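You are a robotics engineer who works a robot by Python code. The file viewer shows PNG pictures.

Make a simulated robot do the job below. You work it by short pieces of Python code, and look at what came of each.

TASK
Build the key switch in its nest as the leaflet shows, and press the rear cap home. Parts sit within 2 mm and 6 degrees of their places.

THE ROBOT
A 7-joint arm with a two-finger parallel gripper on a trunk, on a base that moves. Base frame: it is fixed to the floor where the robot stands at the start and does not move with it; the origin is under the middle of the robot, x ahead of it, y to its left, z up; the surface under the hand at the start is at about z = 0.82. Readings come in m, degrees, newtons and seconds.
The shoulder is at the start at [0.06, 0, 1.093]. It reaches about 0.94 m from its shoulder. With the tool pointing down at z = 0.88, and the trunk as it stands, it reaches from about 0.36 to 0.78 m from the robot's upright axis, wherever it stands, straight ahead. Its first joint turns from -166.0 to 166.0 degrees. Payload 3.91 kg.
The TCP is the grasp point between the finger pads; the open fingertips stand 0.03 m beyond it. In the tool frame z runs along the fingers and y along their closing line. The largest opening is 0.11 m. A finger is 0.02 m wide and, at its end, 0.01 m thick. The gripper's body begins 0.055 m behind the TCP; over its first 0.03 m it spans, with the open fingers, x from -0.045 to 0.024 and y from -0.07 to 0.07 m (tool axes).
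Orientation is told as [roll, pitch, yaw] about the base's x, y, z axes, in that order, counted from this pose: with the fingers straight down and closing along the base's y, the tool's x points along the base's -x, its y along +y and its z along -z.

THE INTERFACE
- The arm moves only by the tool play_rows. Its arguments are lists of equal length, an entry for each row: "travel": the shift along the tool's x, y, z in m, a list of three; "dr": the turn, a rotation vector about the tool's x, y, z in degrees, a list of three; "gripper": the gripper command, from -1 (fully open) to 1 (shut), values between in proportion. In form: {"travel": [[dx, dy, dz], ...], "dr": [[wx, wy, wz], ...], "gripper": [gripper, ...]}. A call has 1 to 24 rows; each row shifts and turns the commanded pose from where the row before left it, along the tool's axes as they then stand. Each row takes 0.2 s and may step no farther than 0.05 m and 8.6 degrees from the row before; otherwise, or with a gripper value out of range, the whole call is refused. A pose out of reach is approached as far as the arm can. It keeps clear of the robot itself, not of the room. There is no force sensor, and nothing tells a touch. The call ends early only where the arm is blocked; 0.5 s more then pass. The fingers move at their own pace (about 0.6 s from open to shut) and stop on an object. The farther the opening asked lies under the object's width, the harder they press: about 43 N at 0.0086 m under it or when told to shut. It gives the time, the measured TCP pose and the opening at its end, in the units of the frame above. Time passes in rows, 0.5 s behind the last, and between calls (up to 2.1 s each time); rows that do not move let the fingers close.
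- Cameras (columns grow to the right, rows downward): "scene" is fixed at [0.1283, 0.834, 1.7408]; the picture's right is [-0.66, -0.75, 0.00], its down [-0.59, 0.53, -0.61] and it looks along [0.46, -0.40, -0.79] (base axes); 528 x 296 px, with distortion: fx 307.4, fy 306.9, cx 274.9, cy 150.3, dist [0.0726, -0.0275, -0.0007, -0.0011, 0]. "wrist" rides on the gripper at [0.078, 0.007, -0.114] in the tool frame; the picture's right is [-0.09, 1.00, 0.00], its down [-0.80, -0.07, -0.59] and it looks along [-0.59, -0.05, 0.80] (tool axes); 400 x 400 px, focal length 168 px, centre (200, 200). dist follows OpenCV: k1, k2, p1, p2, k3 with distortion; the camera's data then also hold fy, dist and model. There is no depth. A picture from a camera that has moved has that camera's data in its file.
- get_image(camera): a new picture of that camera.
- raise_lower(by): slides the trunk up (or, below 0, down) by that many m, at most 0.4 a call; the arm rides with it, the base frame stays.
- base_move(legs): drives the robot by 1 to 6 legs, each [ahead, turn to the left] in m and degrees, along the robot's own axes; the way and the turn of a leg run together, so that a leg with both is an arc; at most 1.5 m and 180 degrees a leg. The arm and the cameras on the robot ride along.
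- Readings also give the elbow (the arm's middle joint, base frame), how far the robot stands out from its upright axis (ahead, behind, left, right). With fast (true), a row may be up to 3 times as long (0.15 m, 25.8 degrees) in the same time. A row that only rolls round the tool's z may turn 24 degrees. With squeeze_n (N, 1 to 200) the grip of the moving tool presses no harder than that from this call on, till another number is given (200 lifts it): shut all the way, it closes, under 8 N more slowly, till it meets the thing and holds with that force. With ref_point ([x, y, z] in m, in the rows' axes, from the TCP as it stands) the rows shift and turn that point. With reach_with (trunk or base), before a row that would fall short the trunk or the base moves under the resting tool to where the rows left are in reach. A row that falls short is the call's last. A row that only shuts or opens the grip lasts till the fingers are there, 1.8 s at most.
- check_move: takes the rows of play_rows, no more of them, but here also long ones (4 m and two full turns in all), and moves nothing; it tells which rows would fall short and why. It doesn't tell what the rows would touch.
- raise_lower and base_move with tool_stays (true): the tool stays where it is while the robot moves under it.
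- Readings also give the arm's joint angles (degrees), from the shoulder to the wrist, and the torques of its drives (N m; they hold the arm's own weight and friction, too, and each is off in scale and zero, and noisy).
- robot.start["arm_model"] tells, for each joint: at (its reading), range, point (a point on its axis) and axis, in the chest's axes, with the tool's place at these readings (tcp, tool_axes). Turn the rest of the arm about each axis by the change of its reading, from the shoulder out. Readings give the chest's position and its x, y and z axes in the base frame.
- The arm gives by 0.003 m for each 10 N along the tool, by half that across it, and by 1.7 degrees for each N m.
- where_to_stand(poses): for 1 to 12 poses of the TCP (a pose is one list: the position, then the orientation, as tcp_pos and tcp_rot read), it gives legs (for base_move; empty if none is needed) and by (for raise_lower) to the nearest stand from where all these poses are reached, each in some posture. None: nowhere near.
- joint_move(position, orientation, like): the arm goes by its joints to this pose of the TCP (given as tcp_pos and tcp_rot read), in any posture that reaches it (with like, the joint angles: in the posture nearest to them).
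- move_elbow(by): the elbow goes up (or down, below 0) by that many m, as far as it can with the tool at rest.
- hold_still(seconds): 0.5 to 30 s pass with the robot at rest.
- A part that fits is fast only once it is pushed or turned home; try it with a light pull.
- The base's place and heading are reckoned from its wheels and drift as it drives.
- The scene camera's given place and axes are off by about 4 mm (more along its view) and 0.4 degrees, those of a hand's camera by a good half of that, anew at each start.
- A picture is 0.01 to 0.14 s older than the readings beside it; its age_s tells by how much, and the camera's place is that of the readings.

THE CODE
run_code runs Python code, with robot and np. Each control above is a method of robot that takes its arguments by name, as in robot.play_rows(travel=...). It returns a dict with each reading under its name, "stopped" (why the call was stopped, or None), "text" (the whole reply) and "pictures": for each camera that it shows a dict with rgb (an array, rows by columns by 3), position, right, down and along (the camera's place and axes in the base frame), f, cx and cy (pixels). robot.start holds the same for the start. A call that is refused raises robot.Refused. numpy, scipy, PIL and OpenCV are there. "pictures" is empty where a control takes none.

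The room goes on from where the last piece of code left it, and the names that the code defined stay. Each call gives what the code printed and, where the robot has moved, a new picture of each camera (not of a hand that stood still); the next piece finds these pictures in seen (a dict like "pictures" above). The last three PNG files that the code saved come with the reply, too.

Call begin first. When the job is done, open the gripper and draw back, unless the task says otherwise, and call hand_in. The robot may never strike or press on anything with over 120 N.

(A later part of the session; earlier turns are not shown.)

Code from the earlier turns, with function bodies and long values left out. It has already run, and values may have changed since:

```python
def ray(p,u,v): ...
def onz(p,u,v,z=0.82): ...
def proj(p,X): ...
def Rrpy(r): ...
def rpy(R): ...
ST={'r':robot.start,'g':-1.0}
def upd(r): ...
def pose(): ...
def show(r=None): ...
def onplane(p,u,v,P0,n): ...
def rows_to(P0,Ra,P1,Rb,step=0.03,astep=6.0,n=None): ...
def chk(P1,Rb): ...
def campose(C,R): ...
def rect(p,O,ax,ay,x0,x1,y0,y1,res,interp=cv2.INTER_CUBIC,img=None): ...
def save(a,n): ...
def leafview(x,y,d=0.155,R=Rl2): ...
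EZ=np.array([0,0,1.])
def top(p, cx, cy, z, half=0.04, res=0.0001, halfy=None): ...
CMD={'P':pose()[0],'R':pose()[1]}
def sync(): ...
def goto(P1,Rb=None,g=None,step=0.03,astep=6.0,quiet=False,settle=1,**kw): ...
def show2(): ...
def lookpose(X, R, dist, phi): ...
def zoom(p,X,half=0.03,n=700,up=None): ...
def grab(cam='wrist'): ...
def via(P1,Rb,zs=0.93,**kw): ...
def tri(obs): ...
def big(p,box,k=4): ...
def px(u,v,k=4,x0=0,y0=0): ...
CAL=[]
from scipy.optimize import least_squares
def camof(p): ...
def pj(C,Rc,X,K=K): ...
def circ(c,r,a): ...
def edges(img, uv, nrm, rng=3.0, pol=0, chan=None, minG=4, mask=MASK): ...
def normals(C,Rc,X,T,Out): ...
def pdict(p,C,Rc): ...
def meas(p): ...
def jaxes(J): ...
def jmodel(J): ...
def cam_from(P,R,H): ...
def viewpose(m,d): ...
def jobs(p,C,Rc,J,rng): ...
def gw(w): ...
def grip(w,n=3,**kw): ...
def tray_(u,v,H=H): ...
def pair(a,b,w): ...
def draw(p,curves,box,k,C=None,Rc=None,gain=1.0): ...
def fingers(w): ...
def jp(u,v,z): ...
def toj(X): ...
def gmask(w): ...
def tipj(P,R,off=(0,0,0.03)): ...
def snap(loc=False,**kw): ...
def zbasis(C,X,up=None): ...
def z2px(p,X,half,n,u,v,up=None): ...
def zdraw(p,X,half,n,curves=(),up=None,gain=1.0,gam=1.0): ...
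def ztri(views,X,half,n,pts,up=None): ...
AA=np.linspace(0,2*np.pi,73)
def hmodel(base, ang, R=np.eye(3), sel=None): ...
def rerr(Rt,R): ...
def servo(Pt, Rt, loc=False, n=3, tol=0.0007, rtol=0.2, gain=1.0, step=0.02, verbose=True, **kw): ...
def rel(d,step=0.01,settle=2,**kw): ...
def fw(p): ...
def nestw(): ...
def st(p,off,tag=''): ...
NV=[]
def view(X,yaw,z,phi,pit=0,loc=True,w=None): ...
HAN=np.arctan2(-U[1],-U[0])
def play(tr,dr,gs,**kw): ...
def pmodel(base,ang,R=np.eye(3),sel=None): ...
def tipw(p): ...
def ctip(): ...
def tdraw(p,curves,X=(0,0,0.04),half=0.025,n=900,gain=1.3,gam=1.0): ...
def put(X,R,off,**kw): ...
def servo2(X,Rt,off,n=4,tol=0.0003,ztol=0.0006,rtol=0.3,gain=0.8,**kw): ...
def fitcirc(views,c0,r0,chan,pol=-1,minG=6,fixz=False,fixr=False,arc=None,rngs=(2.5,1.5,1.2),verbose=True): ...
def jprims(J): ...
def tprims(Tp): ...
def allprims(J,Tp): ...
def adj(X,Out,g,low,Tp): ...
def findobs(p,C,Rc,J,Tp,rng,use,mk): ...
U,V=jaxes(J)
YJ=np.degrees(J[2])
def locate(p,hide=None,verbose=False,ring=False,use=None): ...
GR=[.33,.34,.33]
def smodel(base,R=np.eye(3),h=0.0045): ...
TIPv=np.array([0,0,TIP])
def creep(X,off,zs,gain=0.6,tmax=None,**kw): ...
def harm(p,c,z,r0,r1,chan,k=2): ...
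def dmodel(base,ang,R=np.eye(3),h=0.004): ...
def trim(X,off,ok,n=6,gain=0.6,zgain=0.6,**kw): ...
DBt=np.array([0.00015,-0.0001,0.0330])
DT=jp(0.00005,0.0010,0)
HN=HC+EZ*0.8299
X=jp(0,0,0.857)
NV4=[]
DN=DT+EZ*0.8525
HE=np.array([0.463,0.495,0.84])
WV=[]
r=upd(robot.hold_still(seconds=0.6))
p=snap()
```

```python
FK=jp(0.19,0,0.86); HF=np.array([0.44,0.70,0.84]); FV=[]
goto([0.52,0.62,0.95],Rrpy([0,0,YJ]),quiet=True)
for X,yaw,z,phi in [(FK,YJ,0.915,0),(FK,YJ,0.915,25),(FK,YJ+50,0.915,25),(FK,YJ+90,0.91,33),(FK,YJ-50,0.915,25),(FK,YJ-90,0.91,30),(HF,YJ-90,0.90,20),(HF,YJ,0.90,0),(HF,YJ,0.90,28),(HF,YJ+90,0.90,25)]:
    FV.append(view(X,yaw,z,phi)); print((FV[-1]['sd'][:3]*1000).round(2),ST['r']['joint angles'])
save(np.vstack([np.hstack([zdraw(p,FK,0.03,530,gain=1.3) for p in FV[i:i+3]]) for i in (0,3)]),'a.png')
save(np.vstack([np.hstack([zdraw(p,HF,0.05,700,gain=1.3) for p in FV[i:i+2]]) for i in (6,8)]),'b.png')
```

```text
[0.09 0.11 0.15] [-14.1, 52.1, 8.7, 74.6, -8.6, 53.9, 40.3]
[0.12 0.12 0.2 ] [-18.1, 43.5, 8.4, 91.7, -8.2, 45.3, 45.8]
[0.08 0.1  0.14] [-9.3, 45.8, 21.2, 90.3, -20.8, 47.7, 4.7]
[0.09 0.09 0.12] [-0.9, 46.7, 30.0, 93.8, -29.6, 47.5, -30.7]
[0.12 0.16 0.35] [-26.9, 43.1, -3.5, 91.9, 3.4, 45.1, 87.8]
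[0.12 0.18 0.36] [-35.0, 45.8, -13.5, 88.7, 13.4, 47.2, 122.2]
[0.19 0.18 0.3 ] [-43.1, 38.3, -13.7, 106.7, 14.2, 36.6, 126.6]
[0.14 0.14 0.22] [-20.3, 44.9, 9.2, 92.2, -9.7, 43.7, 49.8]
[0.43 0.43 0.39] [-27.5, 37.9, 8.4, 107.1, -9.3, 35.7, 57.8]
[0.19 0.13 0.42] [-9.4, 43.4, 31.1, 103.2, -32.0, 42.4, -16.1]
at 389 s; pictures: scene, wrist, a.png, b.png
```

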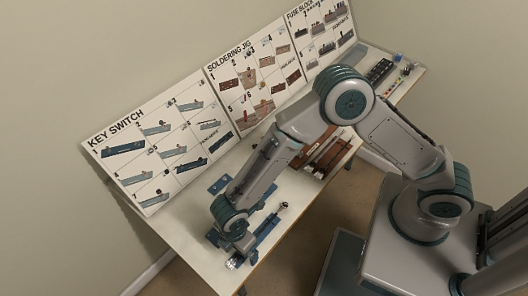

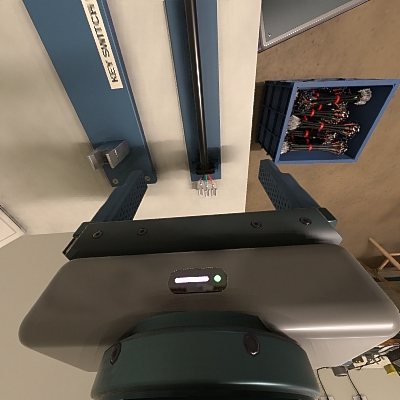

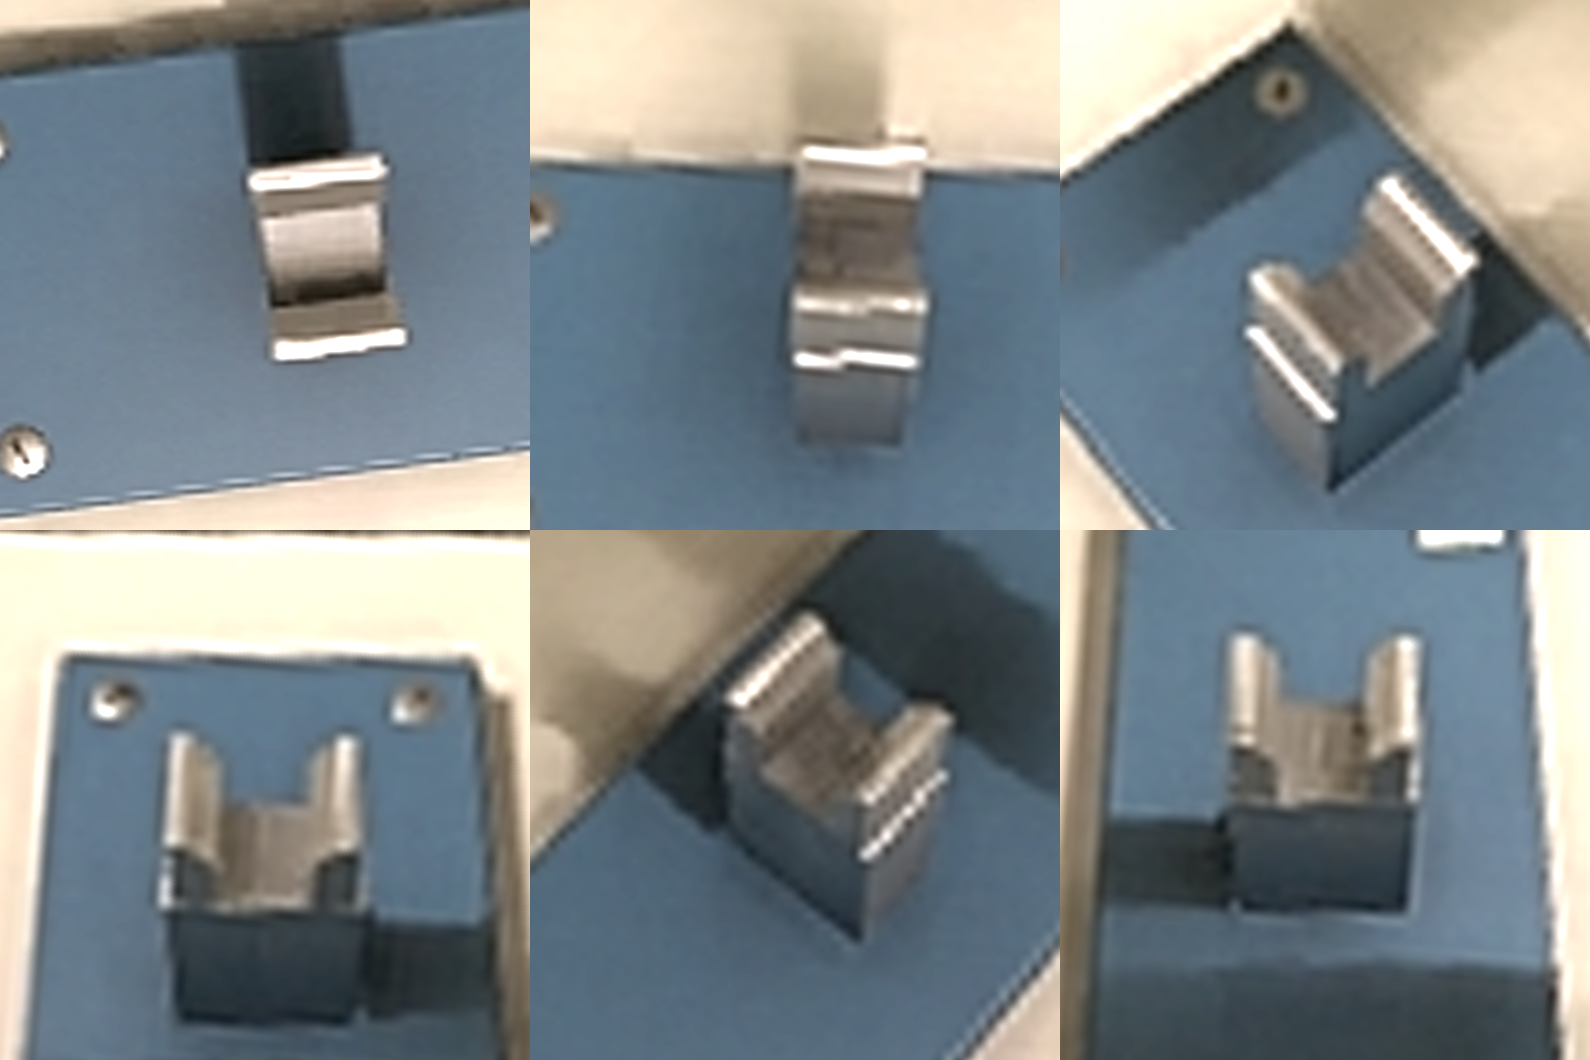

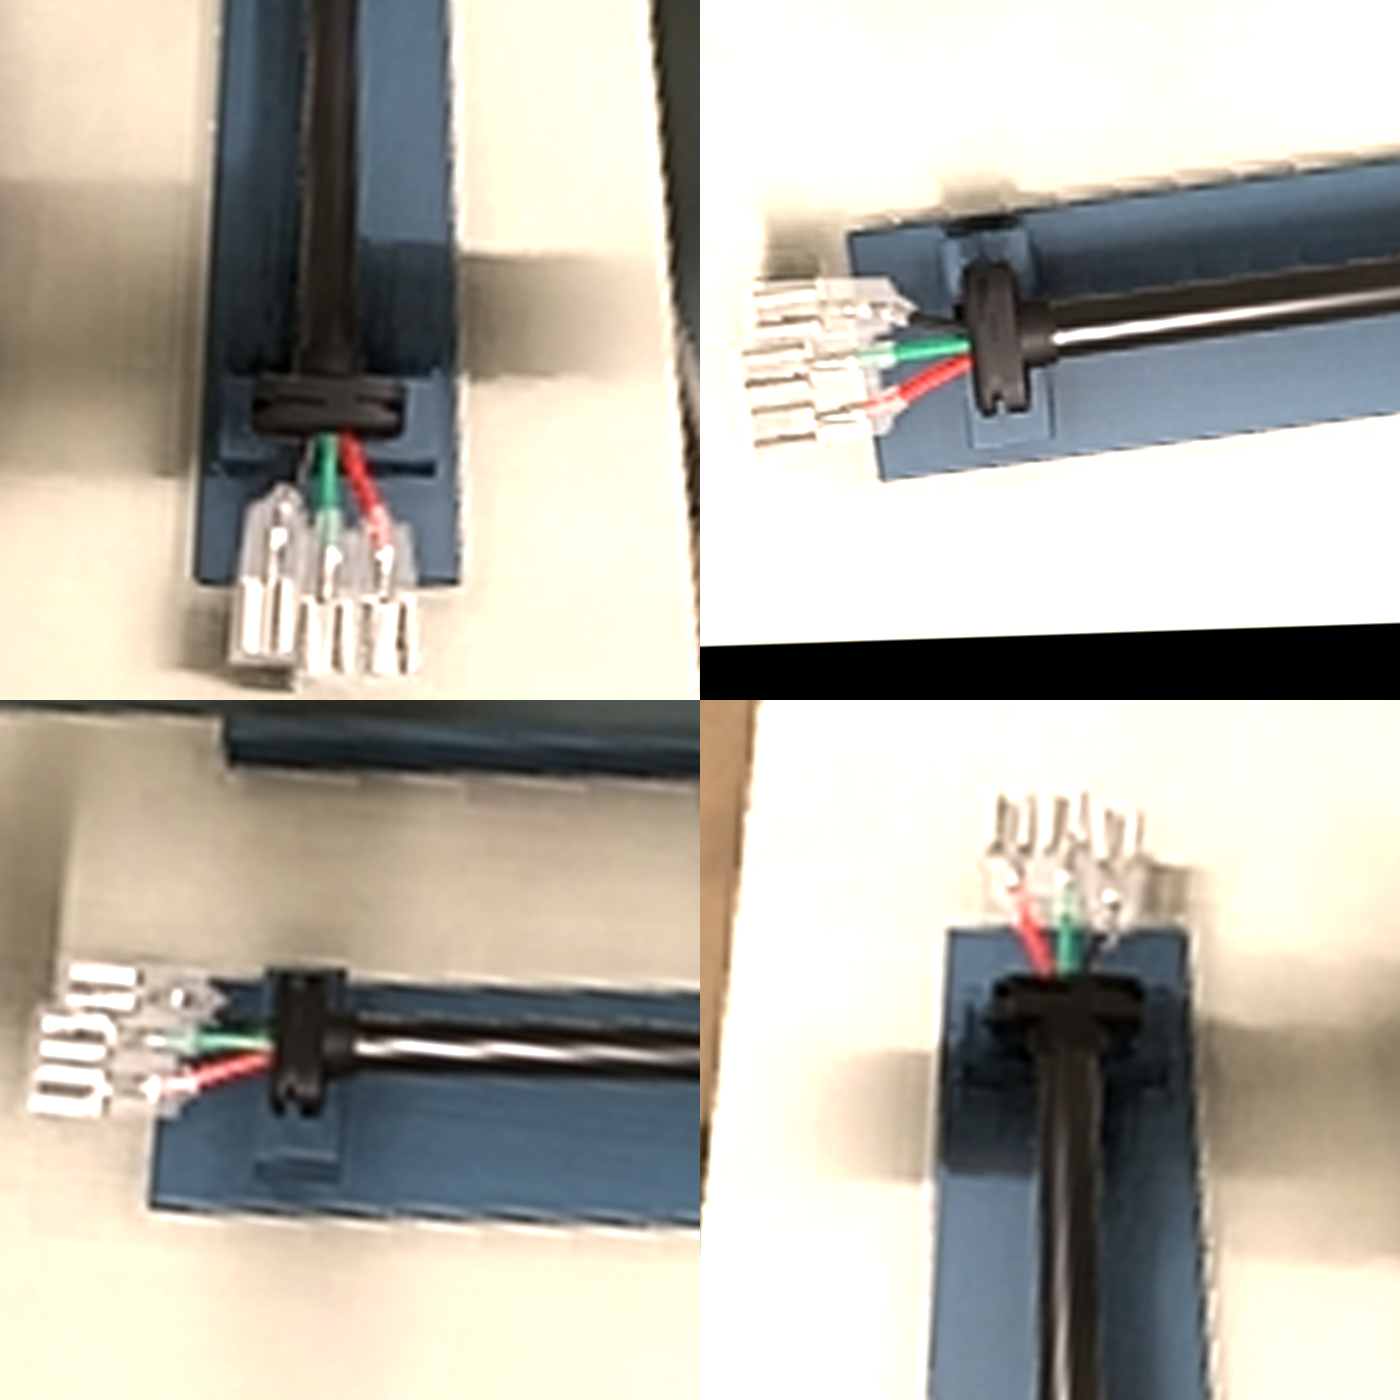

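```python
def tj(t): return (toj(t[0])*1000).round(2),t[1]
print('prong far',tj(ztri(FV,FK,0.03,530,{0:(317,168),1:(863,148),2:(1428,220),3:(349,795),4:(772,660),5:(1241,690)})))
print('prong near',tj(ztri(FV,FK,0.03,530,{0:(338,343),1:(860,298),2:(1298,315),3:(180,795),4:(905,755),5:(1410,690)})))
print('floor edge -u',tj(ztri(FV,FK,0.03,530,{0:(384,251),2:(1404,361),3:(264,903),5:(1324,700)})))
print('rivet',tj(ztri(WV,HE,0.03,530,{0:(367,193),1:(901,241),2:(1449,305),3:(329,893),4:(899,720),5:(1375,705)})))
print('T far',tj(ztri(WV,HE,0.03,530,{0:(284,52),1:(841,100),2:(1477,133),3:(458,765),4:(812,590),5:(1249,601)})))
print('T near',tj(ztri(WV,HE,0.03,530,{0:(318,320),1:(840,246),3:(200,771),4:(843,853),5:(1399,786)})))
print('plate',tj(ztri(WV,HE,0.03,530,{0:(298,205),1:(834,255),2:(1396,283),3:(326,856),4:(831,731),5:(1321,749)})))
print('grommet',tj(ztri(FV,HF,0.05,700,{6:(329,400),7:(994,338),8:(300,1040),9:(1068,1000)})))
pl=fitcirc(WV,[0.463,0.491,0.842],0.0117,GR,pol=1,rngs=(3,2,1.2))
```

```text
prong far (array([183.03,   9.18, 870.94]), [[-0.1, -0.6], [0.3, -0.1], [-0.4, 0.1], [-0.2, 0.1], [-0.1, -0.0], [-0.1, -0.0]])
prong near (array([182.99,  -9.05, 871.2 ]), [[-0.4, 0.0], [-0.0, -0.2], [-0.2, -0.2], [0.2, 0.3], [0.3, -0.2], [0.2, 0.0]])
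floor edge -u (array([ 1.7630e+02, -1.0000e-02,  8.5865e+02]), [[-0.0, 0.3], [0.2, 0.4], [0.0, -0.3], [-0.2, 0.1]])
rivet (array([ -9.08, -95.01, 837.35]), [[0.1, 0.1], [-0.2, -0.0], [0.1, -0.0], [-0.1, -0.0], [0.2, 0.2], [-0.1, 0.1]])
T far (array([ -1.44, -80.64, 848.62]), [[-0.0, -1.4], [0.5, 1.1], [-0.8, -0.6], [-0.7, -0.3], [0.5, 0.5], [0.1, -0.3]])
T near (array([  -1.34, -108.74,  848.94]), [[0.0, -0.2], [-0.1, -0.4], [-0.1, 0.2], [0.0, 0.2], [-0.0, 0.4]])
plate (array([ -1.17, -95.  , 835.04]), [[0.1, 0.4], [-0.1, -0.0], [0.1, -0.2], [0.0, 0.2], [0.1, 0.1], [-0.1, 0.0]])
grommet (array([217.4 , -95.36, 839.41]), [[-0.4, -0.3], [-0.1, -0.3], [0.3, 0.6], [0.0, -0.5]])
circle [0.46509 0.49085 0.84103 0.01148] jig [  -0.87 -100.3   841.03] n [20, 52, 27, 26, 20, 30] med 0.37
at 389 s; pictures: none, as the robot has not moved
```

```python
pl=fitcirc(WV,jp(-0.0012,-0.095,0.8355),0.0117,GR,pol=1,rngs=(2,1.5,1.2))
def fitcyl(views,A,B,r0,chan=(-0.3,0.2,1.0),rngs=(3,2,1.2)):
    # A,B in jig coords (u fixed)
    x=np.array([A[1],A[2],B[1],B[2],r0]); ts=np.linspace(0,1,40)
    def sil(x,C):
        a=jp(A[0],x[0],x[1]); b=jp(B[0],x[2],x[3]); d=(b-a)/np.linalg.norm(b-a); Pp=a+ts[:,None]*(b-a)
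        n=np.cross(d,C-a); n/=np.linalg.norm(n)
        return np.vstack([Pp+n*x[4],Pp-n*x[4]]),np.tile(d,(80,1)),np.vstack([np.tile(n,(40,1)),np.tile(-n,(40,1))])
    for rng in rngs:
        obs=[]
        for p in views:
            X,T,O=sil(x,p['cam'][0]); uv,n=normals(*p['cam'],X,T,O); q,ok,b=edges(p['rgb'],uv,n,rng,pol=1,chan=chan,minG=6,mask=gmask(p['w'])); ok&=(X-p['cam'][0])@p['cam'][1][:,2]>0.03; obs.append((q,n,ok))
        def res(y):
            e=np.concatenate([((pj(*p['cam'],sil(y,p['cam'][0])[0][ok])-q[ok])*n[ok]).sum(1) for p,(q,n,ok) in zip(views,obs)])/0.25
            return np.sign(e)*np.sqrt(np.log1p(e*e))
        x=least_squares(res,x,x_scale=1e-3).x
    print((x*1000).round(2),[int(o[2].sum()) for o in obs],np.median(np.abs(res(x)))*0.25); return x
cy=fitcyl(WV[:1]+WV[4:]+FV[6:]+[CAL[0],CAL[3],CAL[4],CAL[10],NV[4],FV[1],FV[2]],(0.065,-0.095,0.838),(0.2,-0.0953,0.838),0.004)
def wmodel(O,R=np.eye(3)):
    # O: centre of the plate's underside; local x along the sleeve
    out=[(circ([0,0,0],0.0118,AA),(255,0,255)),(circ([0,0,0.003],0.0118,AA),(0,255,255)),(circ([-0.0079,0,0.0033],0.0018,AA),(0,255,0)),
     (np.array([[0,-0.014,0.0153],[0,0.014,0.0153]]),(255,0,0)),(np.array([[0.041,0.004,0.004],[0.21,0.004,0.004],[0.21,-0.004,0.004],[0.041,-0.004,0.004],[0.041,0.004,0.004]]),(255,255,0))]
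    return [(np.array(O)+c@R.T,col) for c,col in out]
RJ=np.stack([U,-V,EZ],1); WO=jp(-0.0012,-0.095,0.834)
save(np.vstack([np.hstack([zdraw(p,WO+0.012*U+0.004*EZ,0.035,530,wmodel(WO,RJ),gain=1.3) for p in WV[i:i+3]]) for i in (0,3)]),'a.png')
```

```text
circle [0.47048 0.49143 0.8347  0.01217] jig [ -1.   -94.89 834.7 ] n [57, 56, 51, 53, 56, 61] med 0.24
[-95.31 837.9  -95.3  837.02   3.81] [59, 41, 69, 45, 79, 50, 67, 47, 37, 2, 17, 0, 80, 52] 0.18853235080541167
at 389 s; pictures: a.png
```

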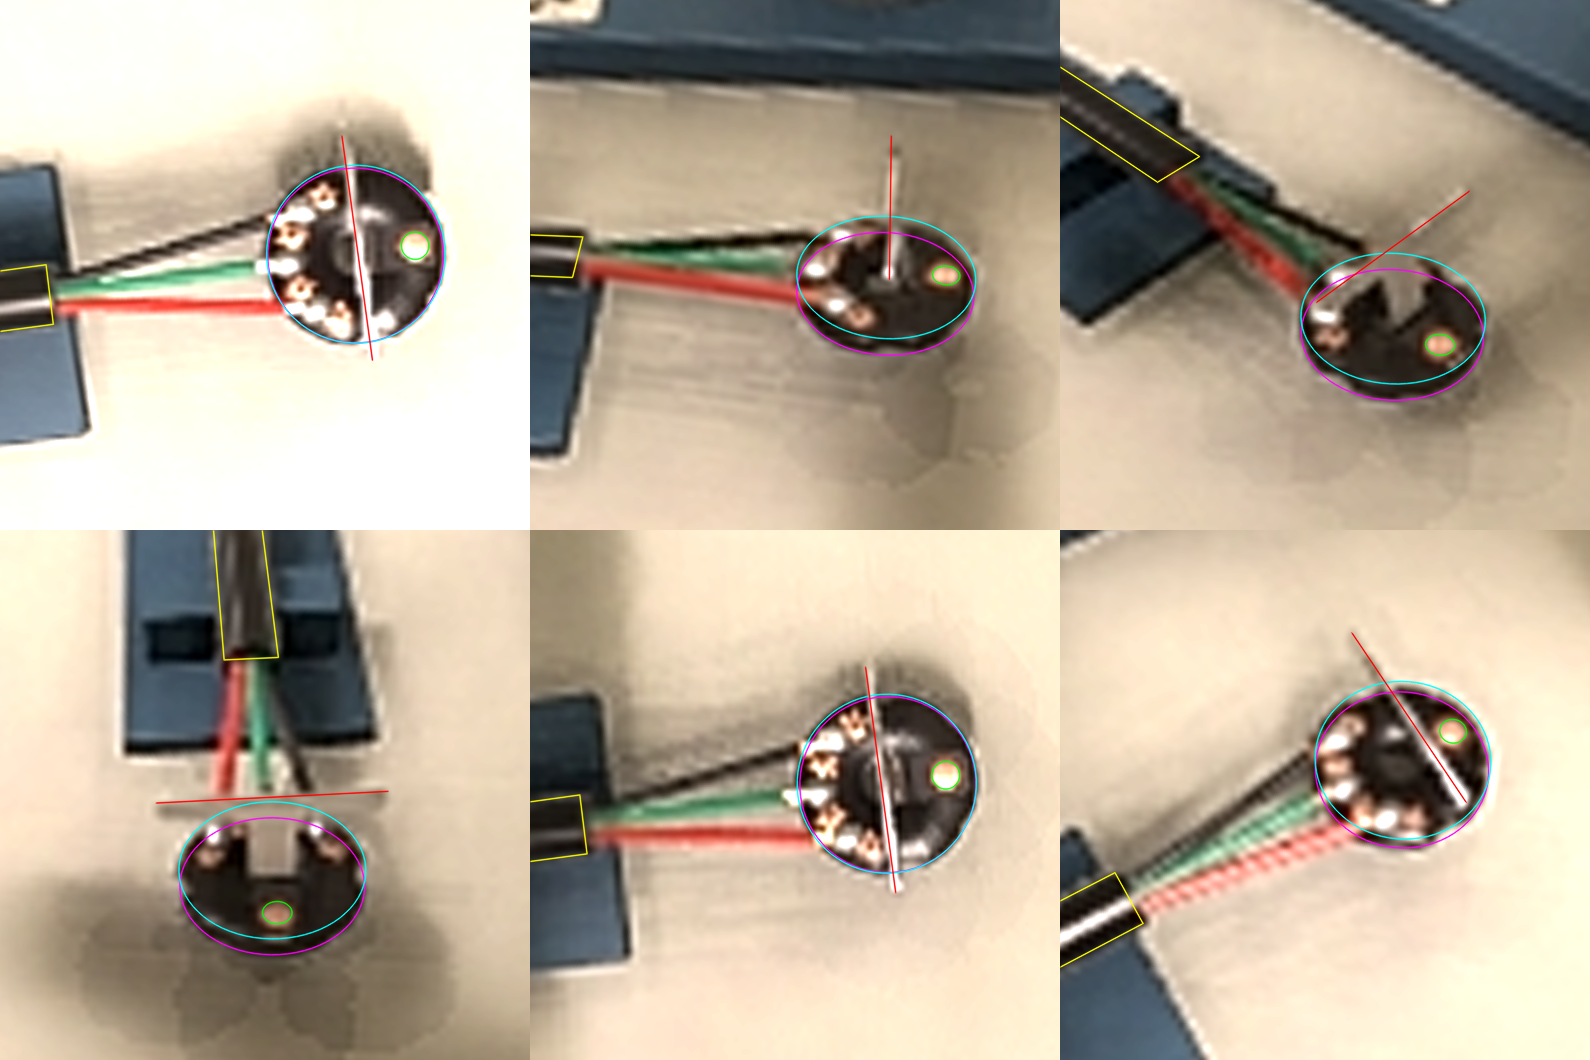

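```python
WO=jp(-0.0013,-0.095,0.834); Rw=Rrpy([0,0,YJ+90]); GP=jp(0.090,-0.0953,0.830)
put(GP+EZ*0.04,Rw,TIPv,g=gw(0.03),quiet=True)
put(GP+EZ*0.022,Rw,TIPv,quiet=True,step=0.01,settle=2)
p=servo2(GP+EZ*0.018,Rw,TIPv,n=3,tol=0.0007,rtol=0.3,verbose=True)
p=creep(GP,TIPv,[0.840,0.834,0.8305],gain=0.4,tmax=2.0)
p=trim(GP,TIPv,lambda e:abs(e[1])<0.35 and abs(e[0])<1.5 and abs(e[2])<1.2,n=6,gain=0.4)
save(draw(p,wmodel(WO,RJ)+fw(p),(120,0,290,220),5,*p['cam'],gain=1.2),'a.png')
```

```text
n 124 med 0.12 d [-0.72 -0.24  0.21] sd [0.08 0.11 0.2 ]
  pt [ 89.42 -96.5  853.63] e [ 0.58  1.2  -5.63] deg [0.08 0.31 0.28] w 0.0305 tau [0.41, -16.73, 2.95, -3.91, 0.01, -0.12]
n 114 med 0.1 d [-0.64 -0.75  1.13] sd [0.09 0.13 0.22]
  pt [ 89.94 -95.92 848.89] e [ 0.06  0.62 -0.89] deg [-0.23 -0.11 -0.32] w 0.0305 tau [0.33, -16.77, 2.71, -4.06, -0.06, -0.08]
n 114 med 0.1 d [-0.18 -0.52  0.28] sd [0.08 0.11 0.19]
  pt [ 89.53 -95.17 848.18] e [ 0.47 -0.13 -0.18] deg [0.04 0.07 0.1 ] w 0.0305 tau [0.66, -16.61, 3.09, -4.24, 0.02, -0.02]
  z 839.44 e uv [-0.12  0.24] rpy [-3.000e-02  1.000e-02  9.742e+01] w 0.0305 tau [0.51, -17.07, 2.6, -3.6, 0.03, -0.07]
  z 834.6 e uv [ 1.05 -0.64] rpy [-3.000e-02  2.000e-02  9.739e+01] w 0.0305 tau [0.21, -17.48, 2.92, -3.83, -0.03, -0.07]
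  z 830.84 e uv [-0.27 -0.63] rpy [-0.000e+00 -2.000e-02  9.738e+01] w 0.0305 tau [0.34, -16.88, 2.52, -3.7, -0.02, -0.06]
  e uvz [-0.28 -0.64 -0.82] tool [0.28 0.64 0.82] rpy [-0.000e+00 -2.000e-02  9.738e+01] tau [0.34, -16.88, 2.52, -3.7, -0.02, -0.06]
  e uvz [ 0.21  0.07 -0.51] tool [-0.21 -0.07  0.51] rpy [-3.000e-02 -2.000e-02  9.737e+01] tau [0.41, -16.88, 2.97, -3.72, -0.03, -0.05]
at 397 s; pictures: scene, wrist, a.png
```

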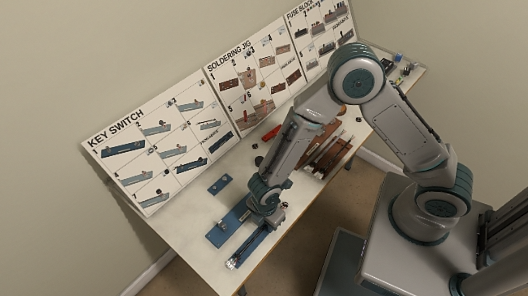

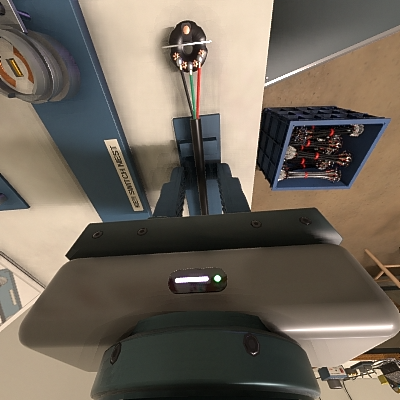

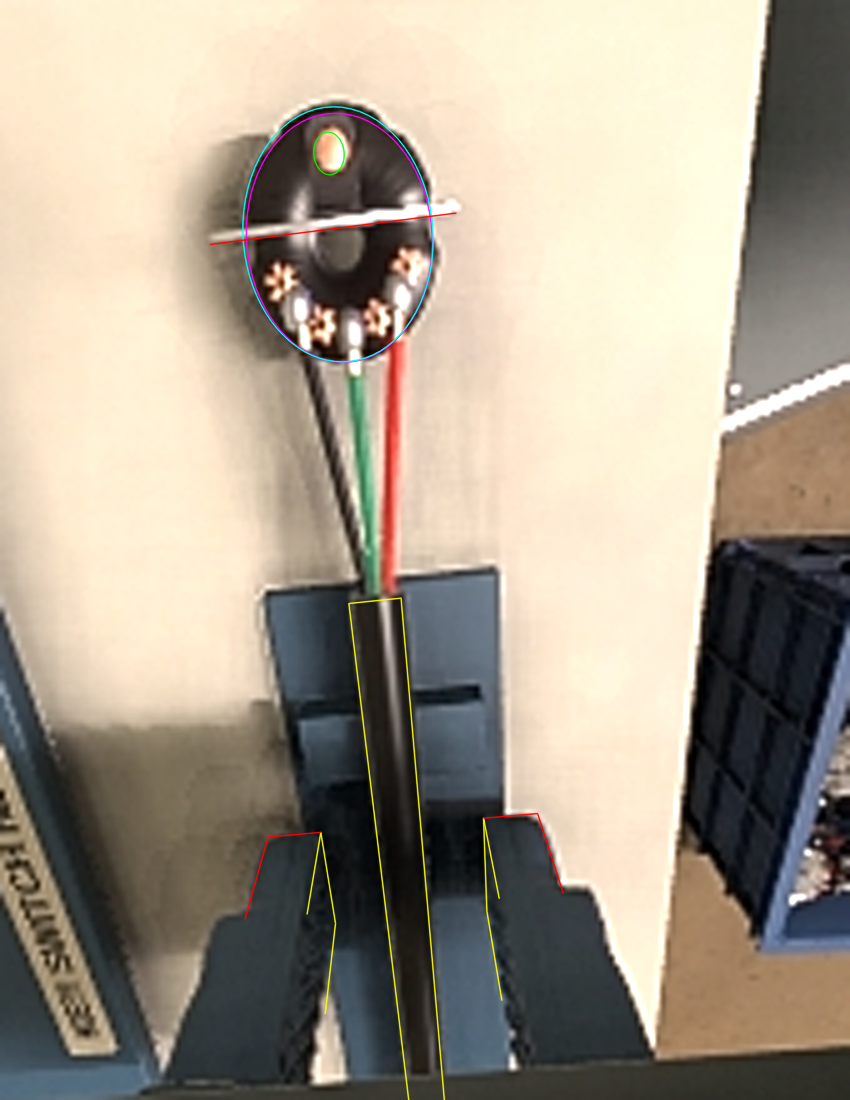

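```python
w0=p
grip(0.014,n=2,squeeze_n=30); grip(0.0,n=5); p=snap(True); P,R=p['vis']; WOt=R.T@(WO-P); WRt=R.T@RJ; print(p['w'],WOt*1000,ST['r']['joint torques']); w1=p
rel([0,0,0.008],step=0.003); w2=snap(True); rel([0,0,0.022],step=0.008); p=snap(True); w3=p; print(p['w'],ST['r']['joint torques'])
save(np.hstack([tdraw(q,wmodel(WOt,WRt),X=WOt+[-0.012,0,0],half=0.03,n=530,gain=1.2) for q in (w1,w2,w3)]),'b.png')
```

```text
0.0076 [91.11167327 -0.9211052  26.80601162] [0.38, -17.03, 2.55, -3.65, -0.02, -0.04, -0.01]
0.0076 [0.27, -16.29, 2.93, -4.45, 0.02, 0.01, -0.04]
at 401 s; pictures: scene, wrist, b.png
```

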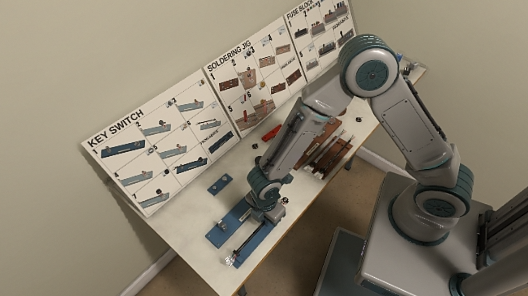

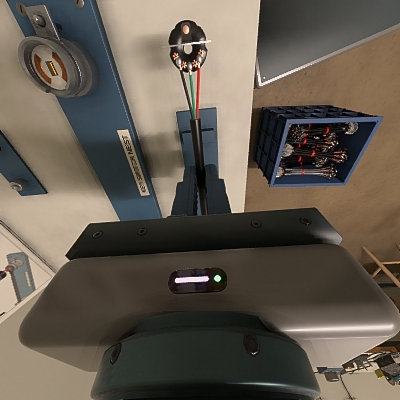

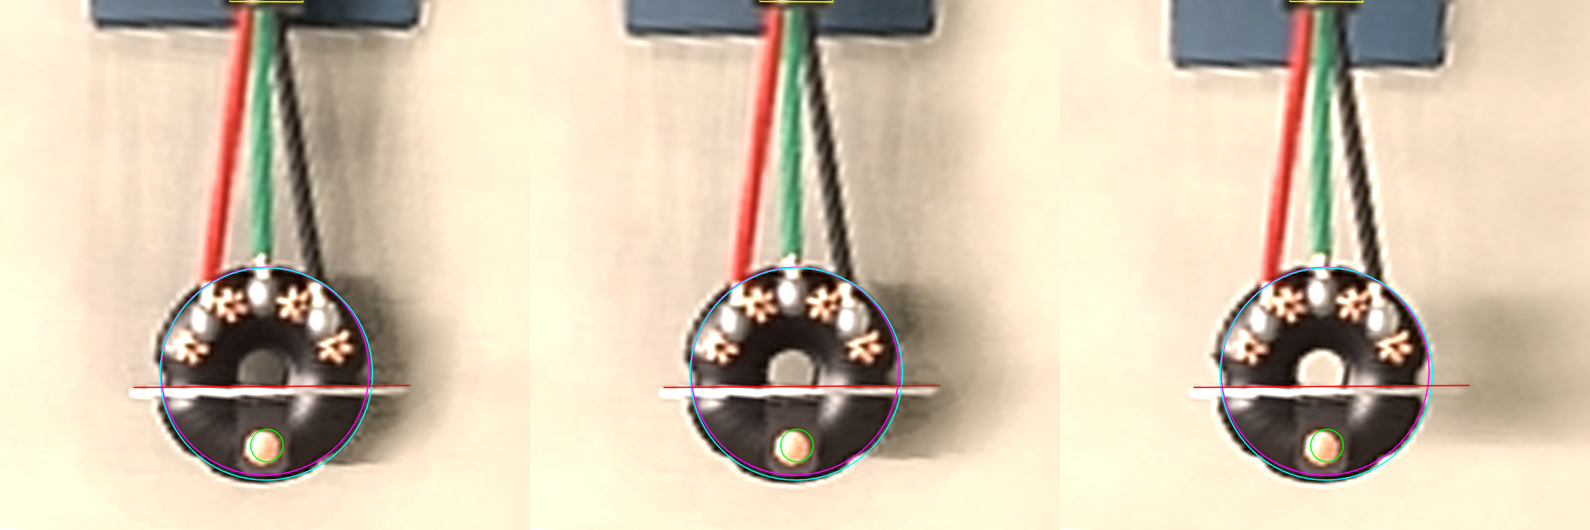

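```python
WOt=np.array([0.0912,-0.00045,0.0268]); SLt=np.array([-0.092,0,0.0232])
Rw2=Rrpy([0,0,YJ+90.15]); WT=jp(0.0,0.0008,0)
rel([0,0,0.025],step=0.01,settle=0)
put(WT+EZ*0.889,Rw2,WOt,quiet=True,step=0.015,astep=3)
put(WT+EZ*0.880,Rw2,WOt,quiet=True,step=0.005,settle=2)
p=servo2(WT+EZ*0.876,Rw2,WOt,n=4,tol=0.0006,rtol=0.2,verbose=True)
P,R=p['vis']; print('sleeve at fork',toj(P+R@SLt)*1000)
save(np.hstack([zdraw(p,jp(0.01,0,0.866),0.035,800,hmodel(HN,HAN,sel=[0,1])+wmodel(P+R@WOt,R@WRt),gain=1.2,up=U),zdraw(p,jp(0.01,0,0.866),0.035,800,gain=1.2,up=U)]),'a.png')
```

```text
n 139 med 0.12 d [-0.29 -0.   -0.21] sd [0.09 0.1  0.14]
  pt [-1.6700e+00  2.6000e-01  8.7915e+02] e [ 1.67  0.54 -3.15] deg [ 0.03 -0.07  0.24] w 0.0076 tau [0.46, -19.26, 3.41, -5.06, 0.02, -0.08]
n 137 med 0.14 d [ 0.56  0.43 -0.05] sd [0.09 0.1  0.14]
  pt [-3.6000e-01  3.4000e-01  8.7812e+02] e [ 0.36  0.46 -2.12] deg [ 0.05 -0.09  0.26] w 0.0076 tau [0.49, -19.31, 3.56, -5.06, -0.02, -0.11]
n 133 med 0.08 d [-0.05 -0.06 -0.49] sd [0.09 0.1  0.14]
  pt [-1.7000e-01  1.2100e+00  8.7555e+02] e [ 0.17 -0.41  0.45] deg [ 0.05  0.   -0.29] w 0.0076 tau [0.25, -19.05, 3.56, -5.16, -0.04, -0.08]
n 132 med 0.1 d [-0.04 -0.04 -0.4 ] sd [0.09 0.1  0.14]
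  pt [-1.5000e-01  1.2000e+00  8.7565e+02] e [ 0.15 -0.4   0.35] deg [ 0.06  0.   -0.27] w 0.0076 tau [0.35, -19.05, 3.42, -5.21, -0.01, -0.06]
n 132 med 0.12 d [ 0.45 -0.09  0.19] sd [0.09 0.1  0.15]
  pt [-8.0000e-02  3.3000e-01  8.7544e+02] e [0.08 0.47 0.56] deg [0.05 0.04 0.26] w 0.0076 tau [0.31, -18.94, 3.64, -5.34, -0.03, -0.05]
sleeve at fork [1.83125606e+02 2.32995546e-01 8.78852682e+02]
at 408 s; pictures: scene, wrist, a.png
```

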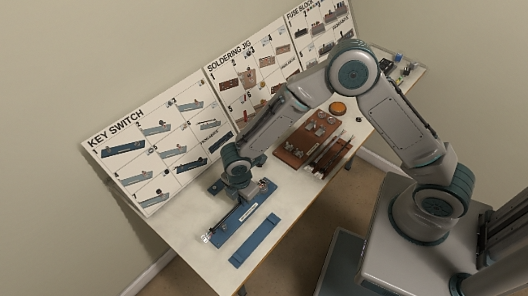

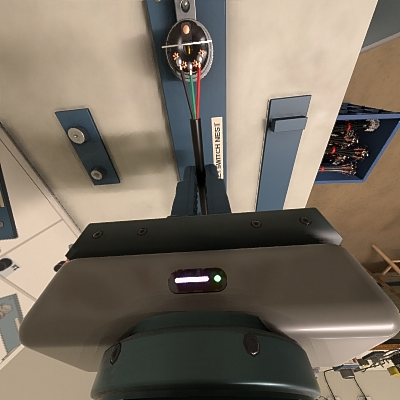

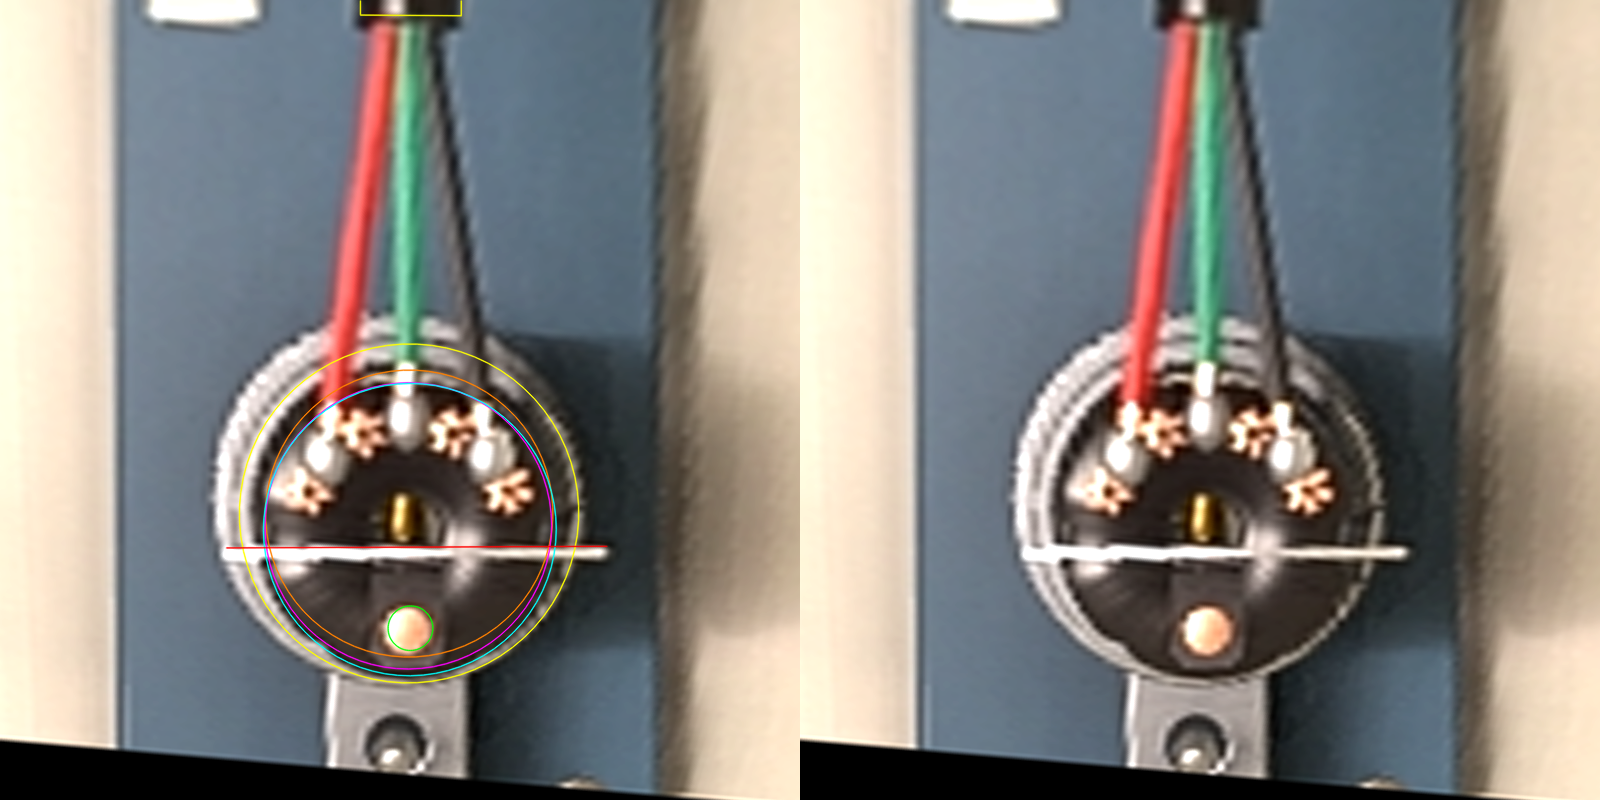

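```python
p=creep(WT,WOt,[0.871,0.868,0.866],gain=0.4,tmax=1.5)
p=trim(WT+EZ*0.8658,WOt,lambda e:np.hypot(e[0],e[1])<0.5 and abs(e[2])<1.0,n=8,gain=0.3,zgain=0.4)
P,R=p['vis']; print('sleeve at fork',toj(P+R@SLt)*1000); a0=p
p=creep(WT,WOt,[0.8635,0.8615],gain=0.3,tmax=1.5)
P,R=p['vis']; print('sleeve at fork',toj(P+R@SLt)*1000)
save(np.hstack([zdraw(q,jp(0.005,0,0.866),0.028,800,hmodel(HN,HAN,sel=[0])+wmodel(q['vis'][0]+q['vis'][1]@WOt,q['vis'][1]@WRt),gain=1.2,up=U) for q in (a0,p)]),'a.png')
```

```text
z 871.85 e uv [0.01 0.55] rpy [-6.000e-02  7.000e-02  9.737e+01] w 0.0076 tau [0.24, -19.23, 3.6, -4.89, -0.04, -0.09]
  z 867.59 e uv [-1.12 -0.84] rpy [-5.000e-02  1.100e-01  9.739e+01] w 0.0076 tau [0.39, -19.33, 3.44, -5.07, -0.07, -0.1]
  z 866.49 e uv [-0.43  0.01] rpy [-1.000e-02  4.000e-02  9.743e+01] w 0.0076 tau [0.37, -19.13, 3.56, -5.27, -0.01, 0.01]
  e uvz [-0.44  0.01 -0.72] tool [ 0.44 -0.01  0.72] rpy [-2.000e-02  4.000e-02  9.743e+01] tau [0.37, -19.13, 3.56, -5.27, -0.01, 0.01]
sleeve at fork [1.83643289e+02 5.55566686e-01 8.69988875e+02]
  z 863.9 e uv [-1.09 -0.24] rpy [-1.000e-02 -5.000e-02  9.748e+01] w 0.0076 tau [0.01, -19.25, 3.36, -4.86, -0.06, -0.12]
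  z 860.56 e uv [-1.3   0.02] rpy [-8.000e-02  1.100e-01  9.742e+01] w 0.0076 tau [0.22, -19.72, 3.4, -5.39, -0.06, -0.01]
sleeve at fork [1.84508827e+02 5.48106020e-01 8.63788568e+02]
at 412 s; pictures: scene, wrist, a.png
```

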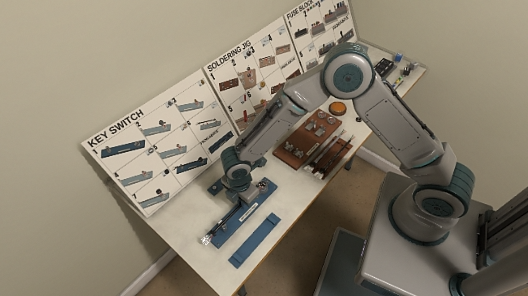

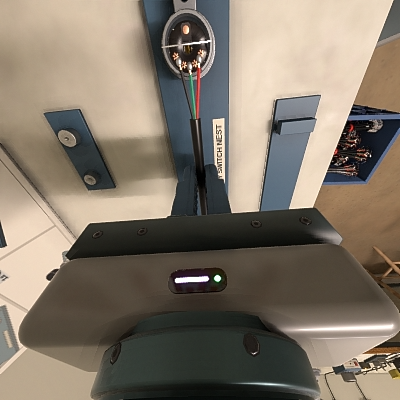

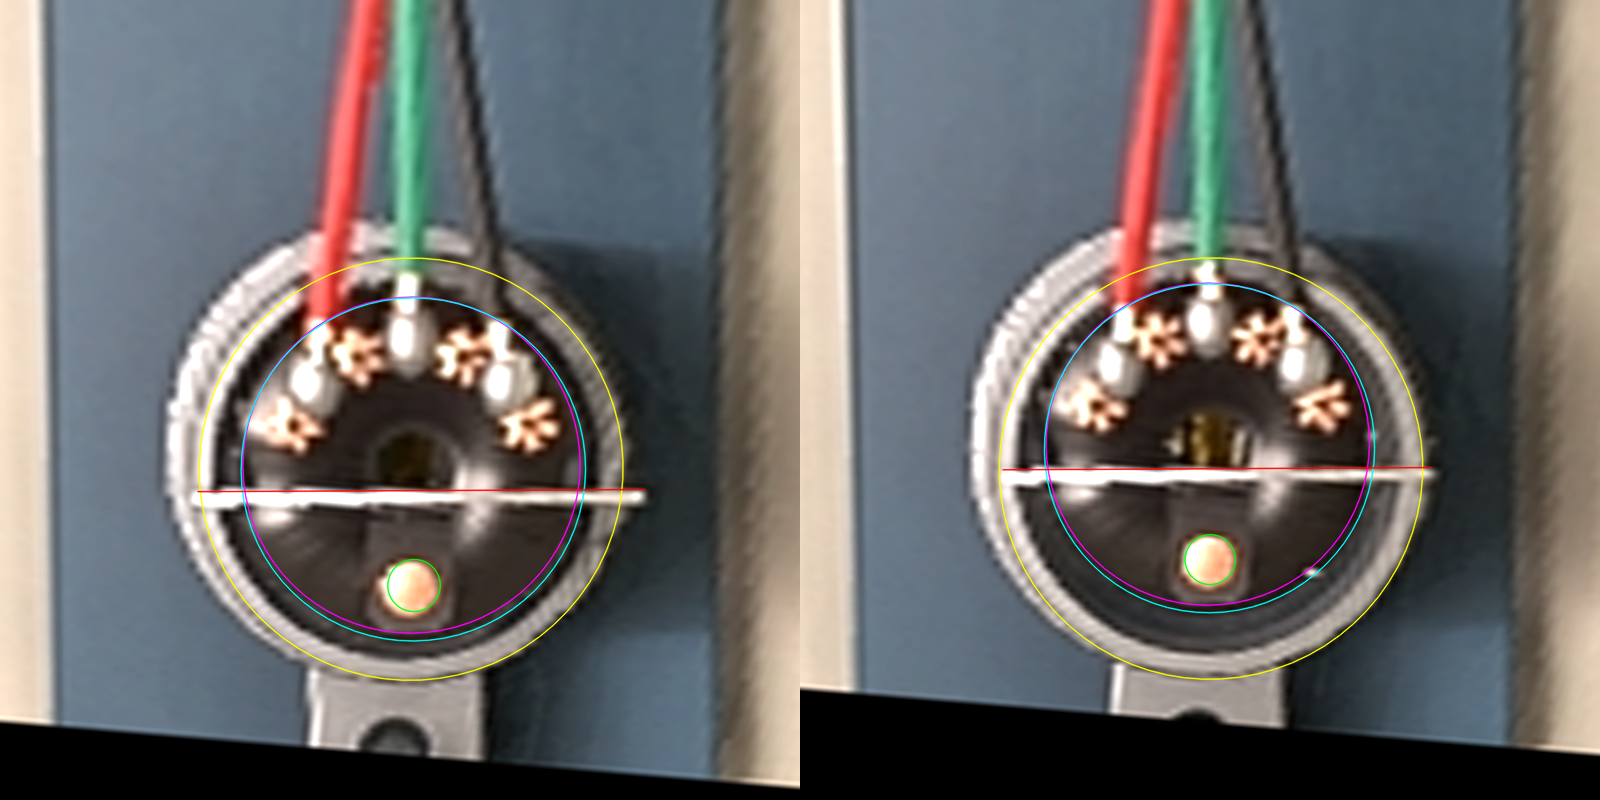

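```python
rel(-0.0009*U,settle=3)
p=trim(WT+EZ*0.8606,WOt,lambda e:np.hypot(e[0],e[1])<0.5 and abs(e[2])<0.8,n=8,gain=0.3,zgain=0.4)
tau0=ST['r']['joint torques'][1]
for i in range(6):
    P,R=p['vis']; e=WT-(P+R@WOt)
    rel([0.3*e[0],0.3*e[1],-0.0008],settle=3); p=snap(True); st(p,WOt); P,R=p['vis']; print('     fork',(toj(P+R@SLt)*1000).round(2))
    if ST['r']['joint torques'][1]-tau0>1.2: break
save(np.hstack([zdraw(p,jp(0.005,0,0.866),0.028,800,hmodel(HN,HAN,sel=[0])+wmodel(P+R@WOt,R@WRt),gain=1.2,up=U),tdraw(p,wmodel(WOt,WRt),X=WOt+[-0.012,0,0],half=0.03,n=800,gain=1.2)]),'a.png')
```

```text
e uvz [ 0.    0.15 -0.97] tool [-0.   -0.15  0.97] rpy [-3.00e-02  7.00e-02  9.74e+01] tau [0.38, -19.02, 3.5, -5.11, -0.03, -0.06]
  e uvz [ 1.22  0.23 -0.79] tool [-1.22 -0.23  0.79] rpy [-2.000e-02  6.000e-02  9.737e+01] tau [0.33, -19.11, 3.52, -5.08, -0.04, 0.0]
  e uvz [ 1.25  0.28 -0.81] tool [-1.25 -0.28  0.81] rpy [-2.000e-02  6.000e-02  9.738e+01] tau [0.44, -19.02, 3.38, -5.06, -0.05, -0.01]
  e uvz [ 0.92  0.14 -0.36] tool [-0.92 -0.14  0.36] rpy [-2.00e-02  7.00e-02  9.74e+01] tau [-0.03, -18.7, 3.2, -5.33, -0.06, -0.08]
  e uvz [ 0.62  0.1  -0.08] tool [-0.62 -0.1   0.08] rpy [-2.000e-02  1.200e-01  9.741e+01] tau [0.57, -19.23, 3.49, -4.98, -0.03, -0.04]
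  e uvz [0.47 0.07 0.19] tool [-0.47 -0.07 -0.19] rpy [-1.000e-02  1.100e-01  9.741e+01] tau [0.56, -19.29, 3.3, -5.03, -0.03, -0.07]
 pt [-3.6000e-01  7.1000e-01  8.6025e+02] cmd [  1.4   1.2 859.1] rpy [-1.000e-02  1.200e-01  9.742e+01] w 0.0076 tau [-0.12, -18.63, 3.27, -5.29, -0.06, -0.09, 0.04]
     fork [1.8285e+02 5.1000e-01 8.6347e+02]
 pt [6.5000e-01 7.0000e-02 8.6001e+02] cmd [  1.6   1.3 858.3] rpy [-8.000e-02  1.500e-01  9.745e+01] w 0.0076 tau [0.43, -19.07, 3.57, -4.91, 0.04, -0.08, 0.01]
     fork [ 1.8386e+02 -2.3000e-01  8.6312e+02]
 pt [1.5000e-01 7.1000e-01 8.5849e+02] cmd [  1.4   1.5 857.5] rpy [-3.000e-02  8.000e-02  9.743e+01] w 0.0076 tau [0.6, -18.99, 3.15, -4.87, -0.09, 0.01, 0.05]
     fork [1.8336e+02 4.6000e-01 8.6184e+02]
 pt [-5.0000e-02  8.3000e-01  8.5842e+02] cmd [  1.3   1.5 856.7] rpy [-1.000e-02  6.000e-02  9.748e+01] w 0.0076 tau [1.25, -18.22, 2.38, -4.95, -0.2, -0.02, 0.03]
     fork [1.8316e+02 4.1000e-01 8.6183e+02]
 pt [-3.0000e-02  7.8000e-01  8.5843e+02] cmd [  1.3   1.5 855.9] rpy [-5.000e-02  5.000e-02  9.745e+01] w 0.0076 tau [0.54, -17.18, 2.67, -4.25, -0.06, -0.15, 0.01]
     fork [1.8318e+02 4.5000e-01 8.6188e+02]
at 422 s; pictures: scene, wrist, a.png
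```

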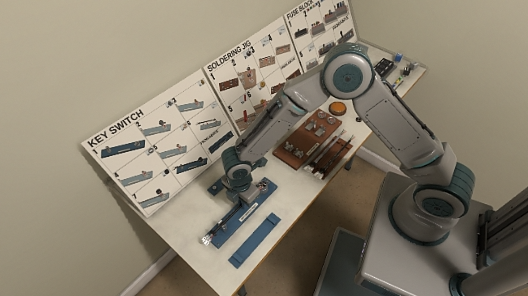

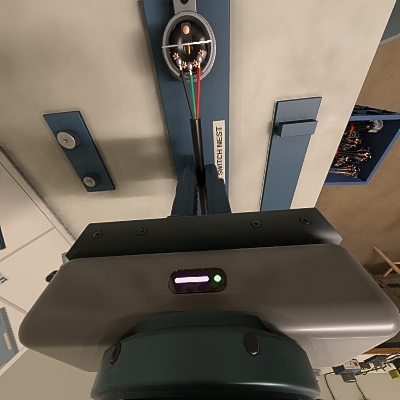

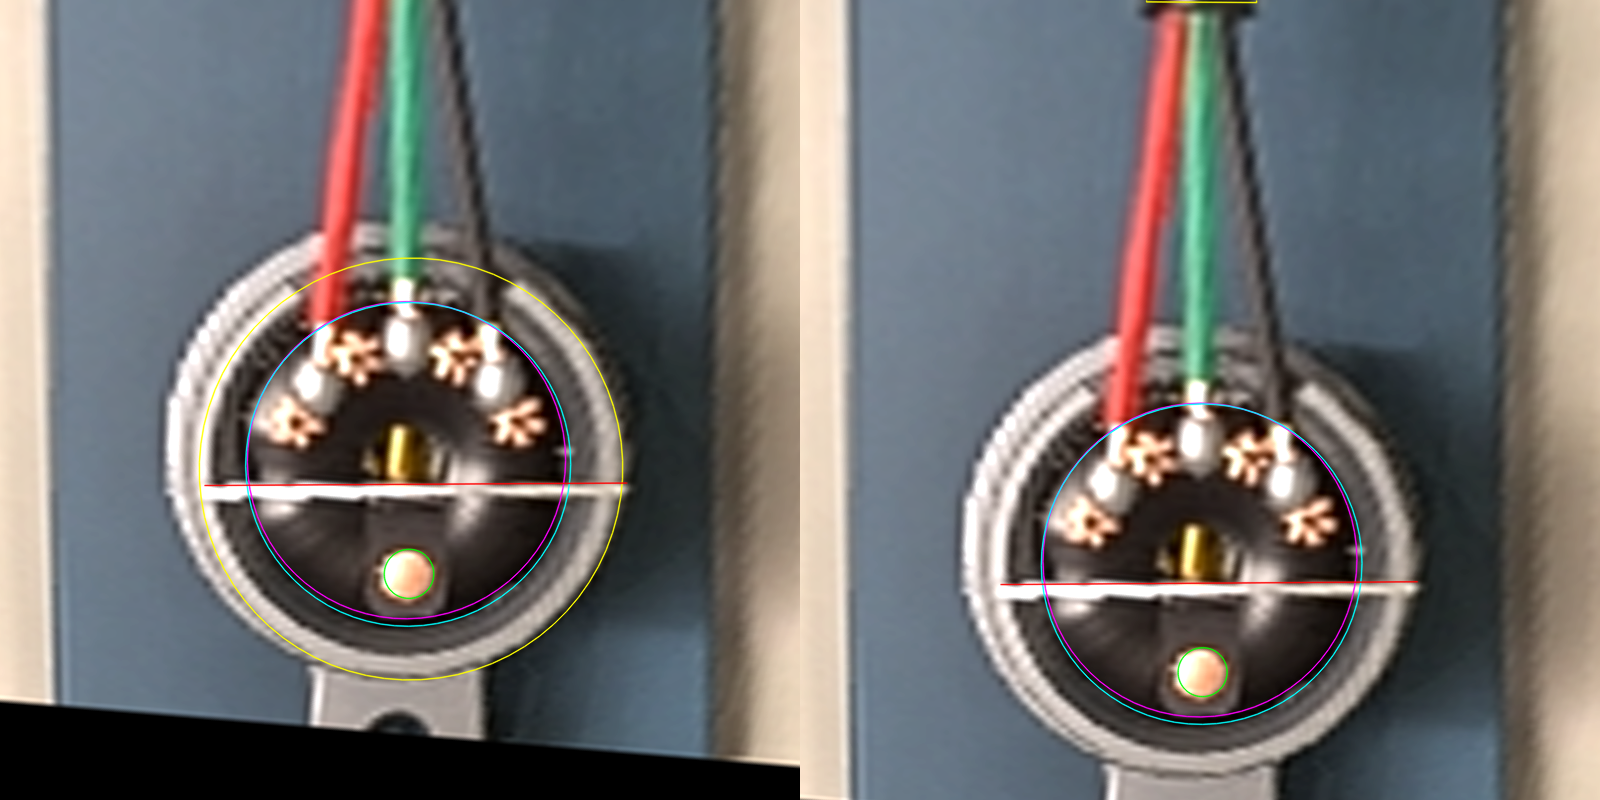

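```python
grip(0.03,n=5); p=snap(True); st(p,WOt)
rel([0,0,0.035],step=0.012)
X=jp(0,0,0.866); NV5=[]
for yaw,z,phi in [(YJ+90,0.915,0),(YJ+90,0.915,25),(YJ,0.915,25),(YJ,0.915,0),(YJ-90,0.915,25)]:
    NV5.append(view(X,yaw,z,phi,w=0.09))
WN=WT+EZ*0.8584
fk=view(FK,YJ,0.915,5)
save(np.vstack([np.hstack([zdraw(p,X,0.028,530,wmodel(WN,RJ)+hmodel(HN,HAN,sel=[0]),gain=1.2) for p in NV5[:3]]),np.hstack([zdraw(p,X,0.028,530,wmodel(WN,RJ)+hmodel(HN,HAN,sel=[0]),gain=1.2) for p in NV5[3:]]+[zdraw(fk,FK,0.028,530,wmodel(WN,RJ),gain=1.2)])]),'a.png')
```

```text
pt [1.1000e-01 7.3000e-01 8.5651e+02] cmd [  1.3   1.5 855.9] rpy [-2.00e-02  2.00e-02  9.75e+01] w 0.0298 tau [0.5, -19.18, 3.36, -4.86, -0.02, -0.04, 0.0]
at 437 s; pictures: scene, wrist, a.png
```

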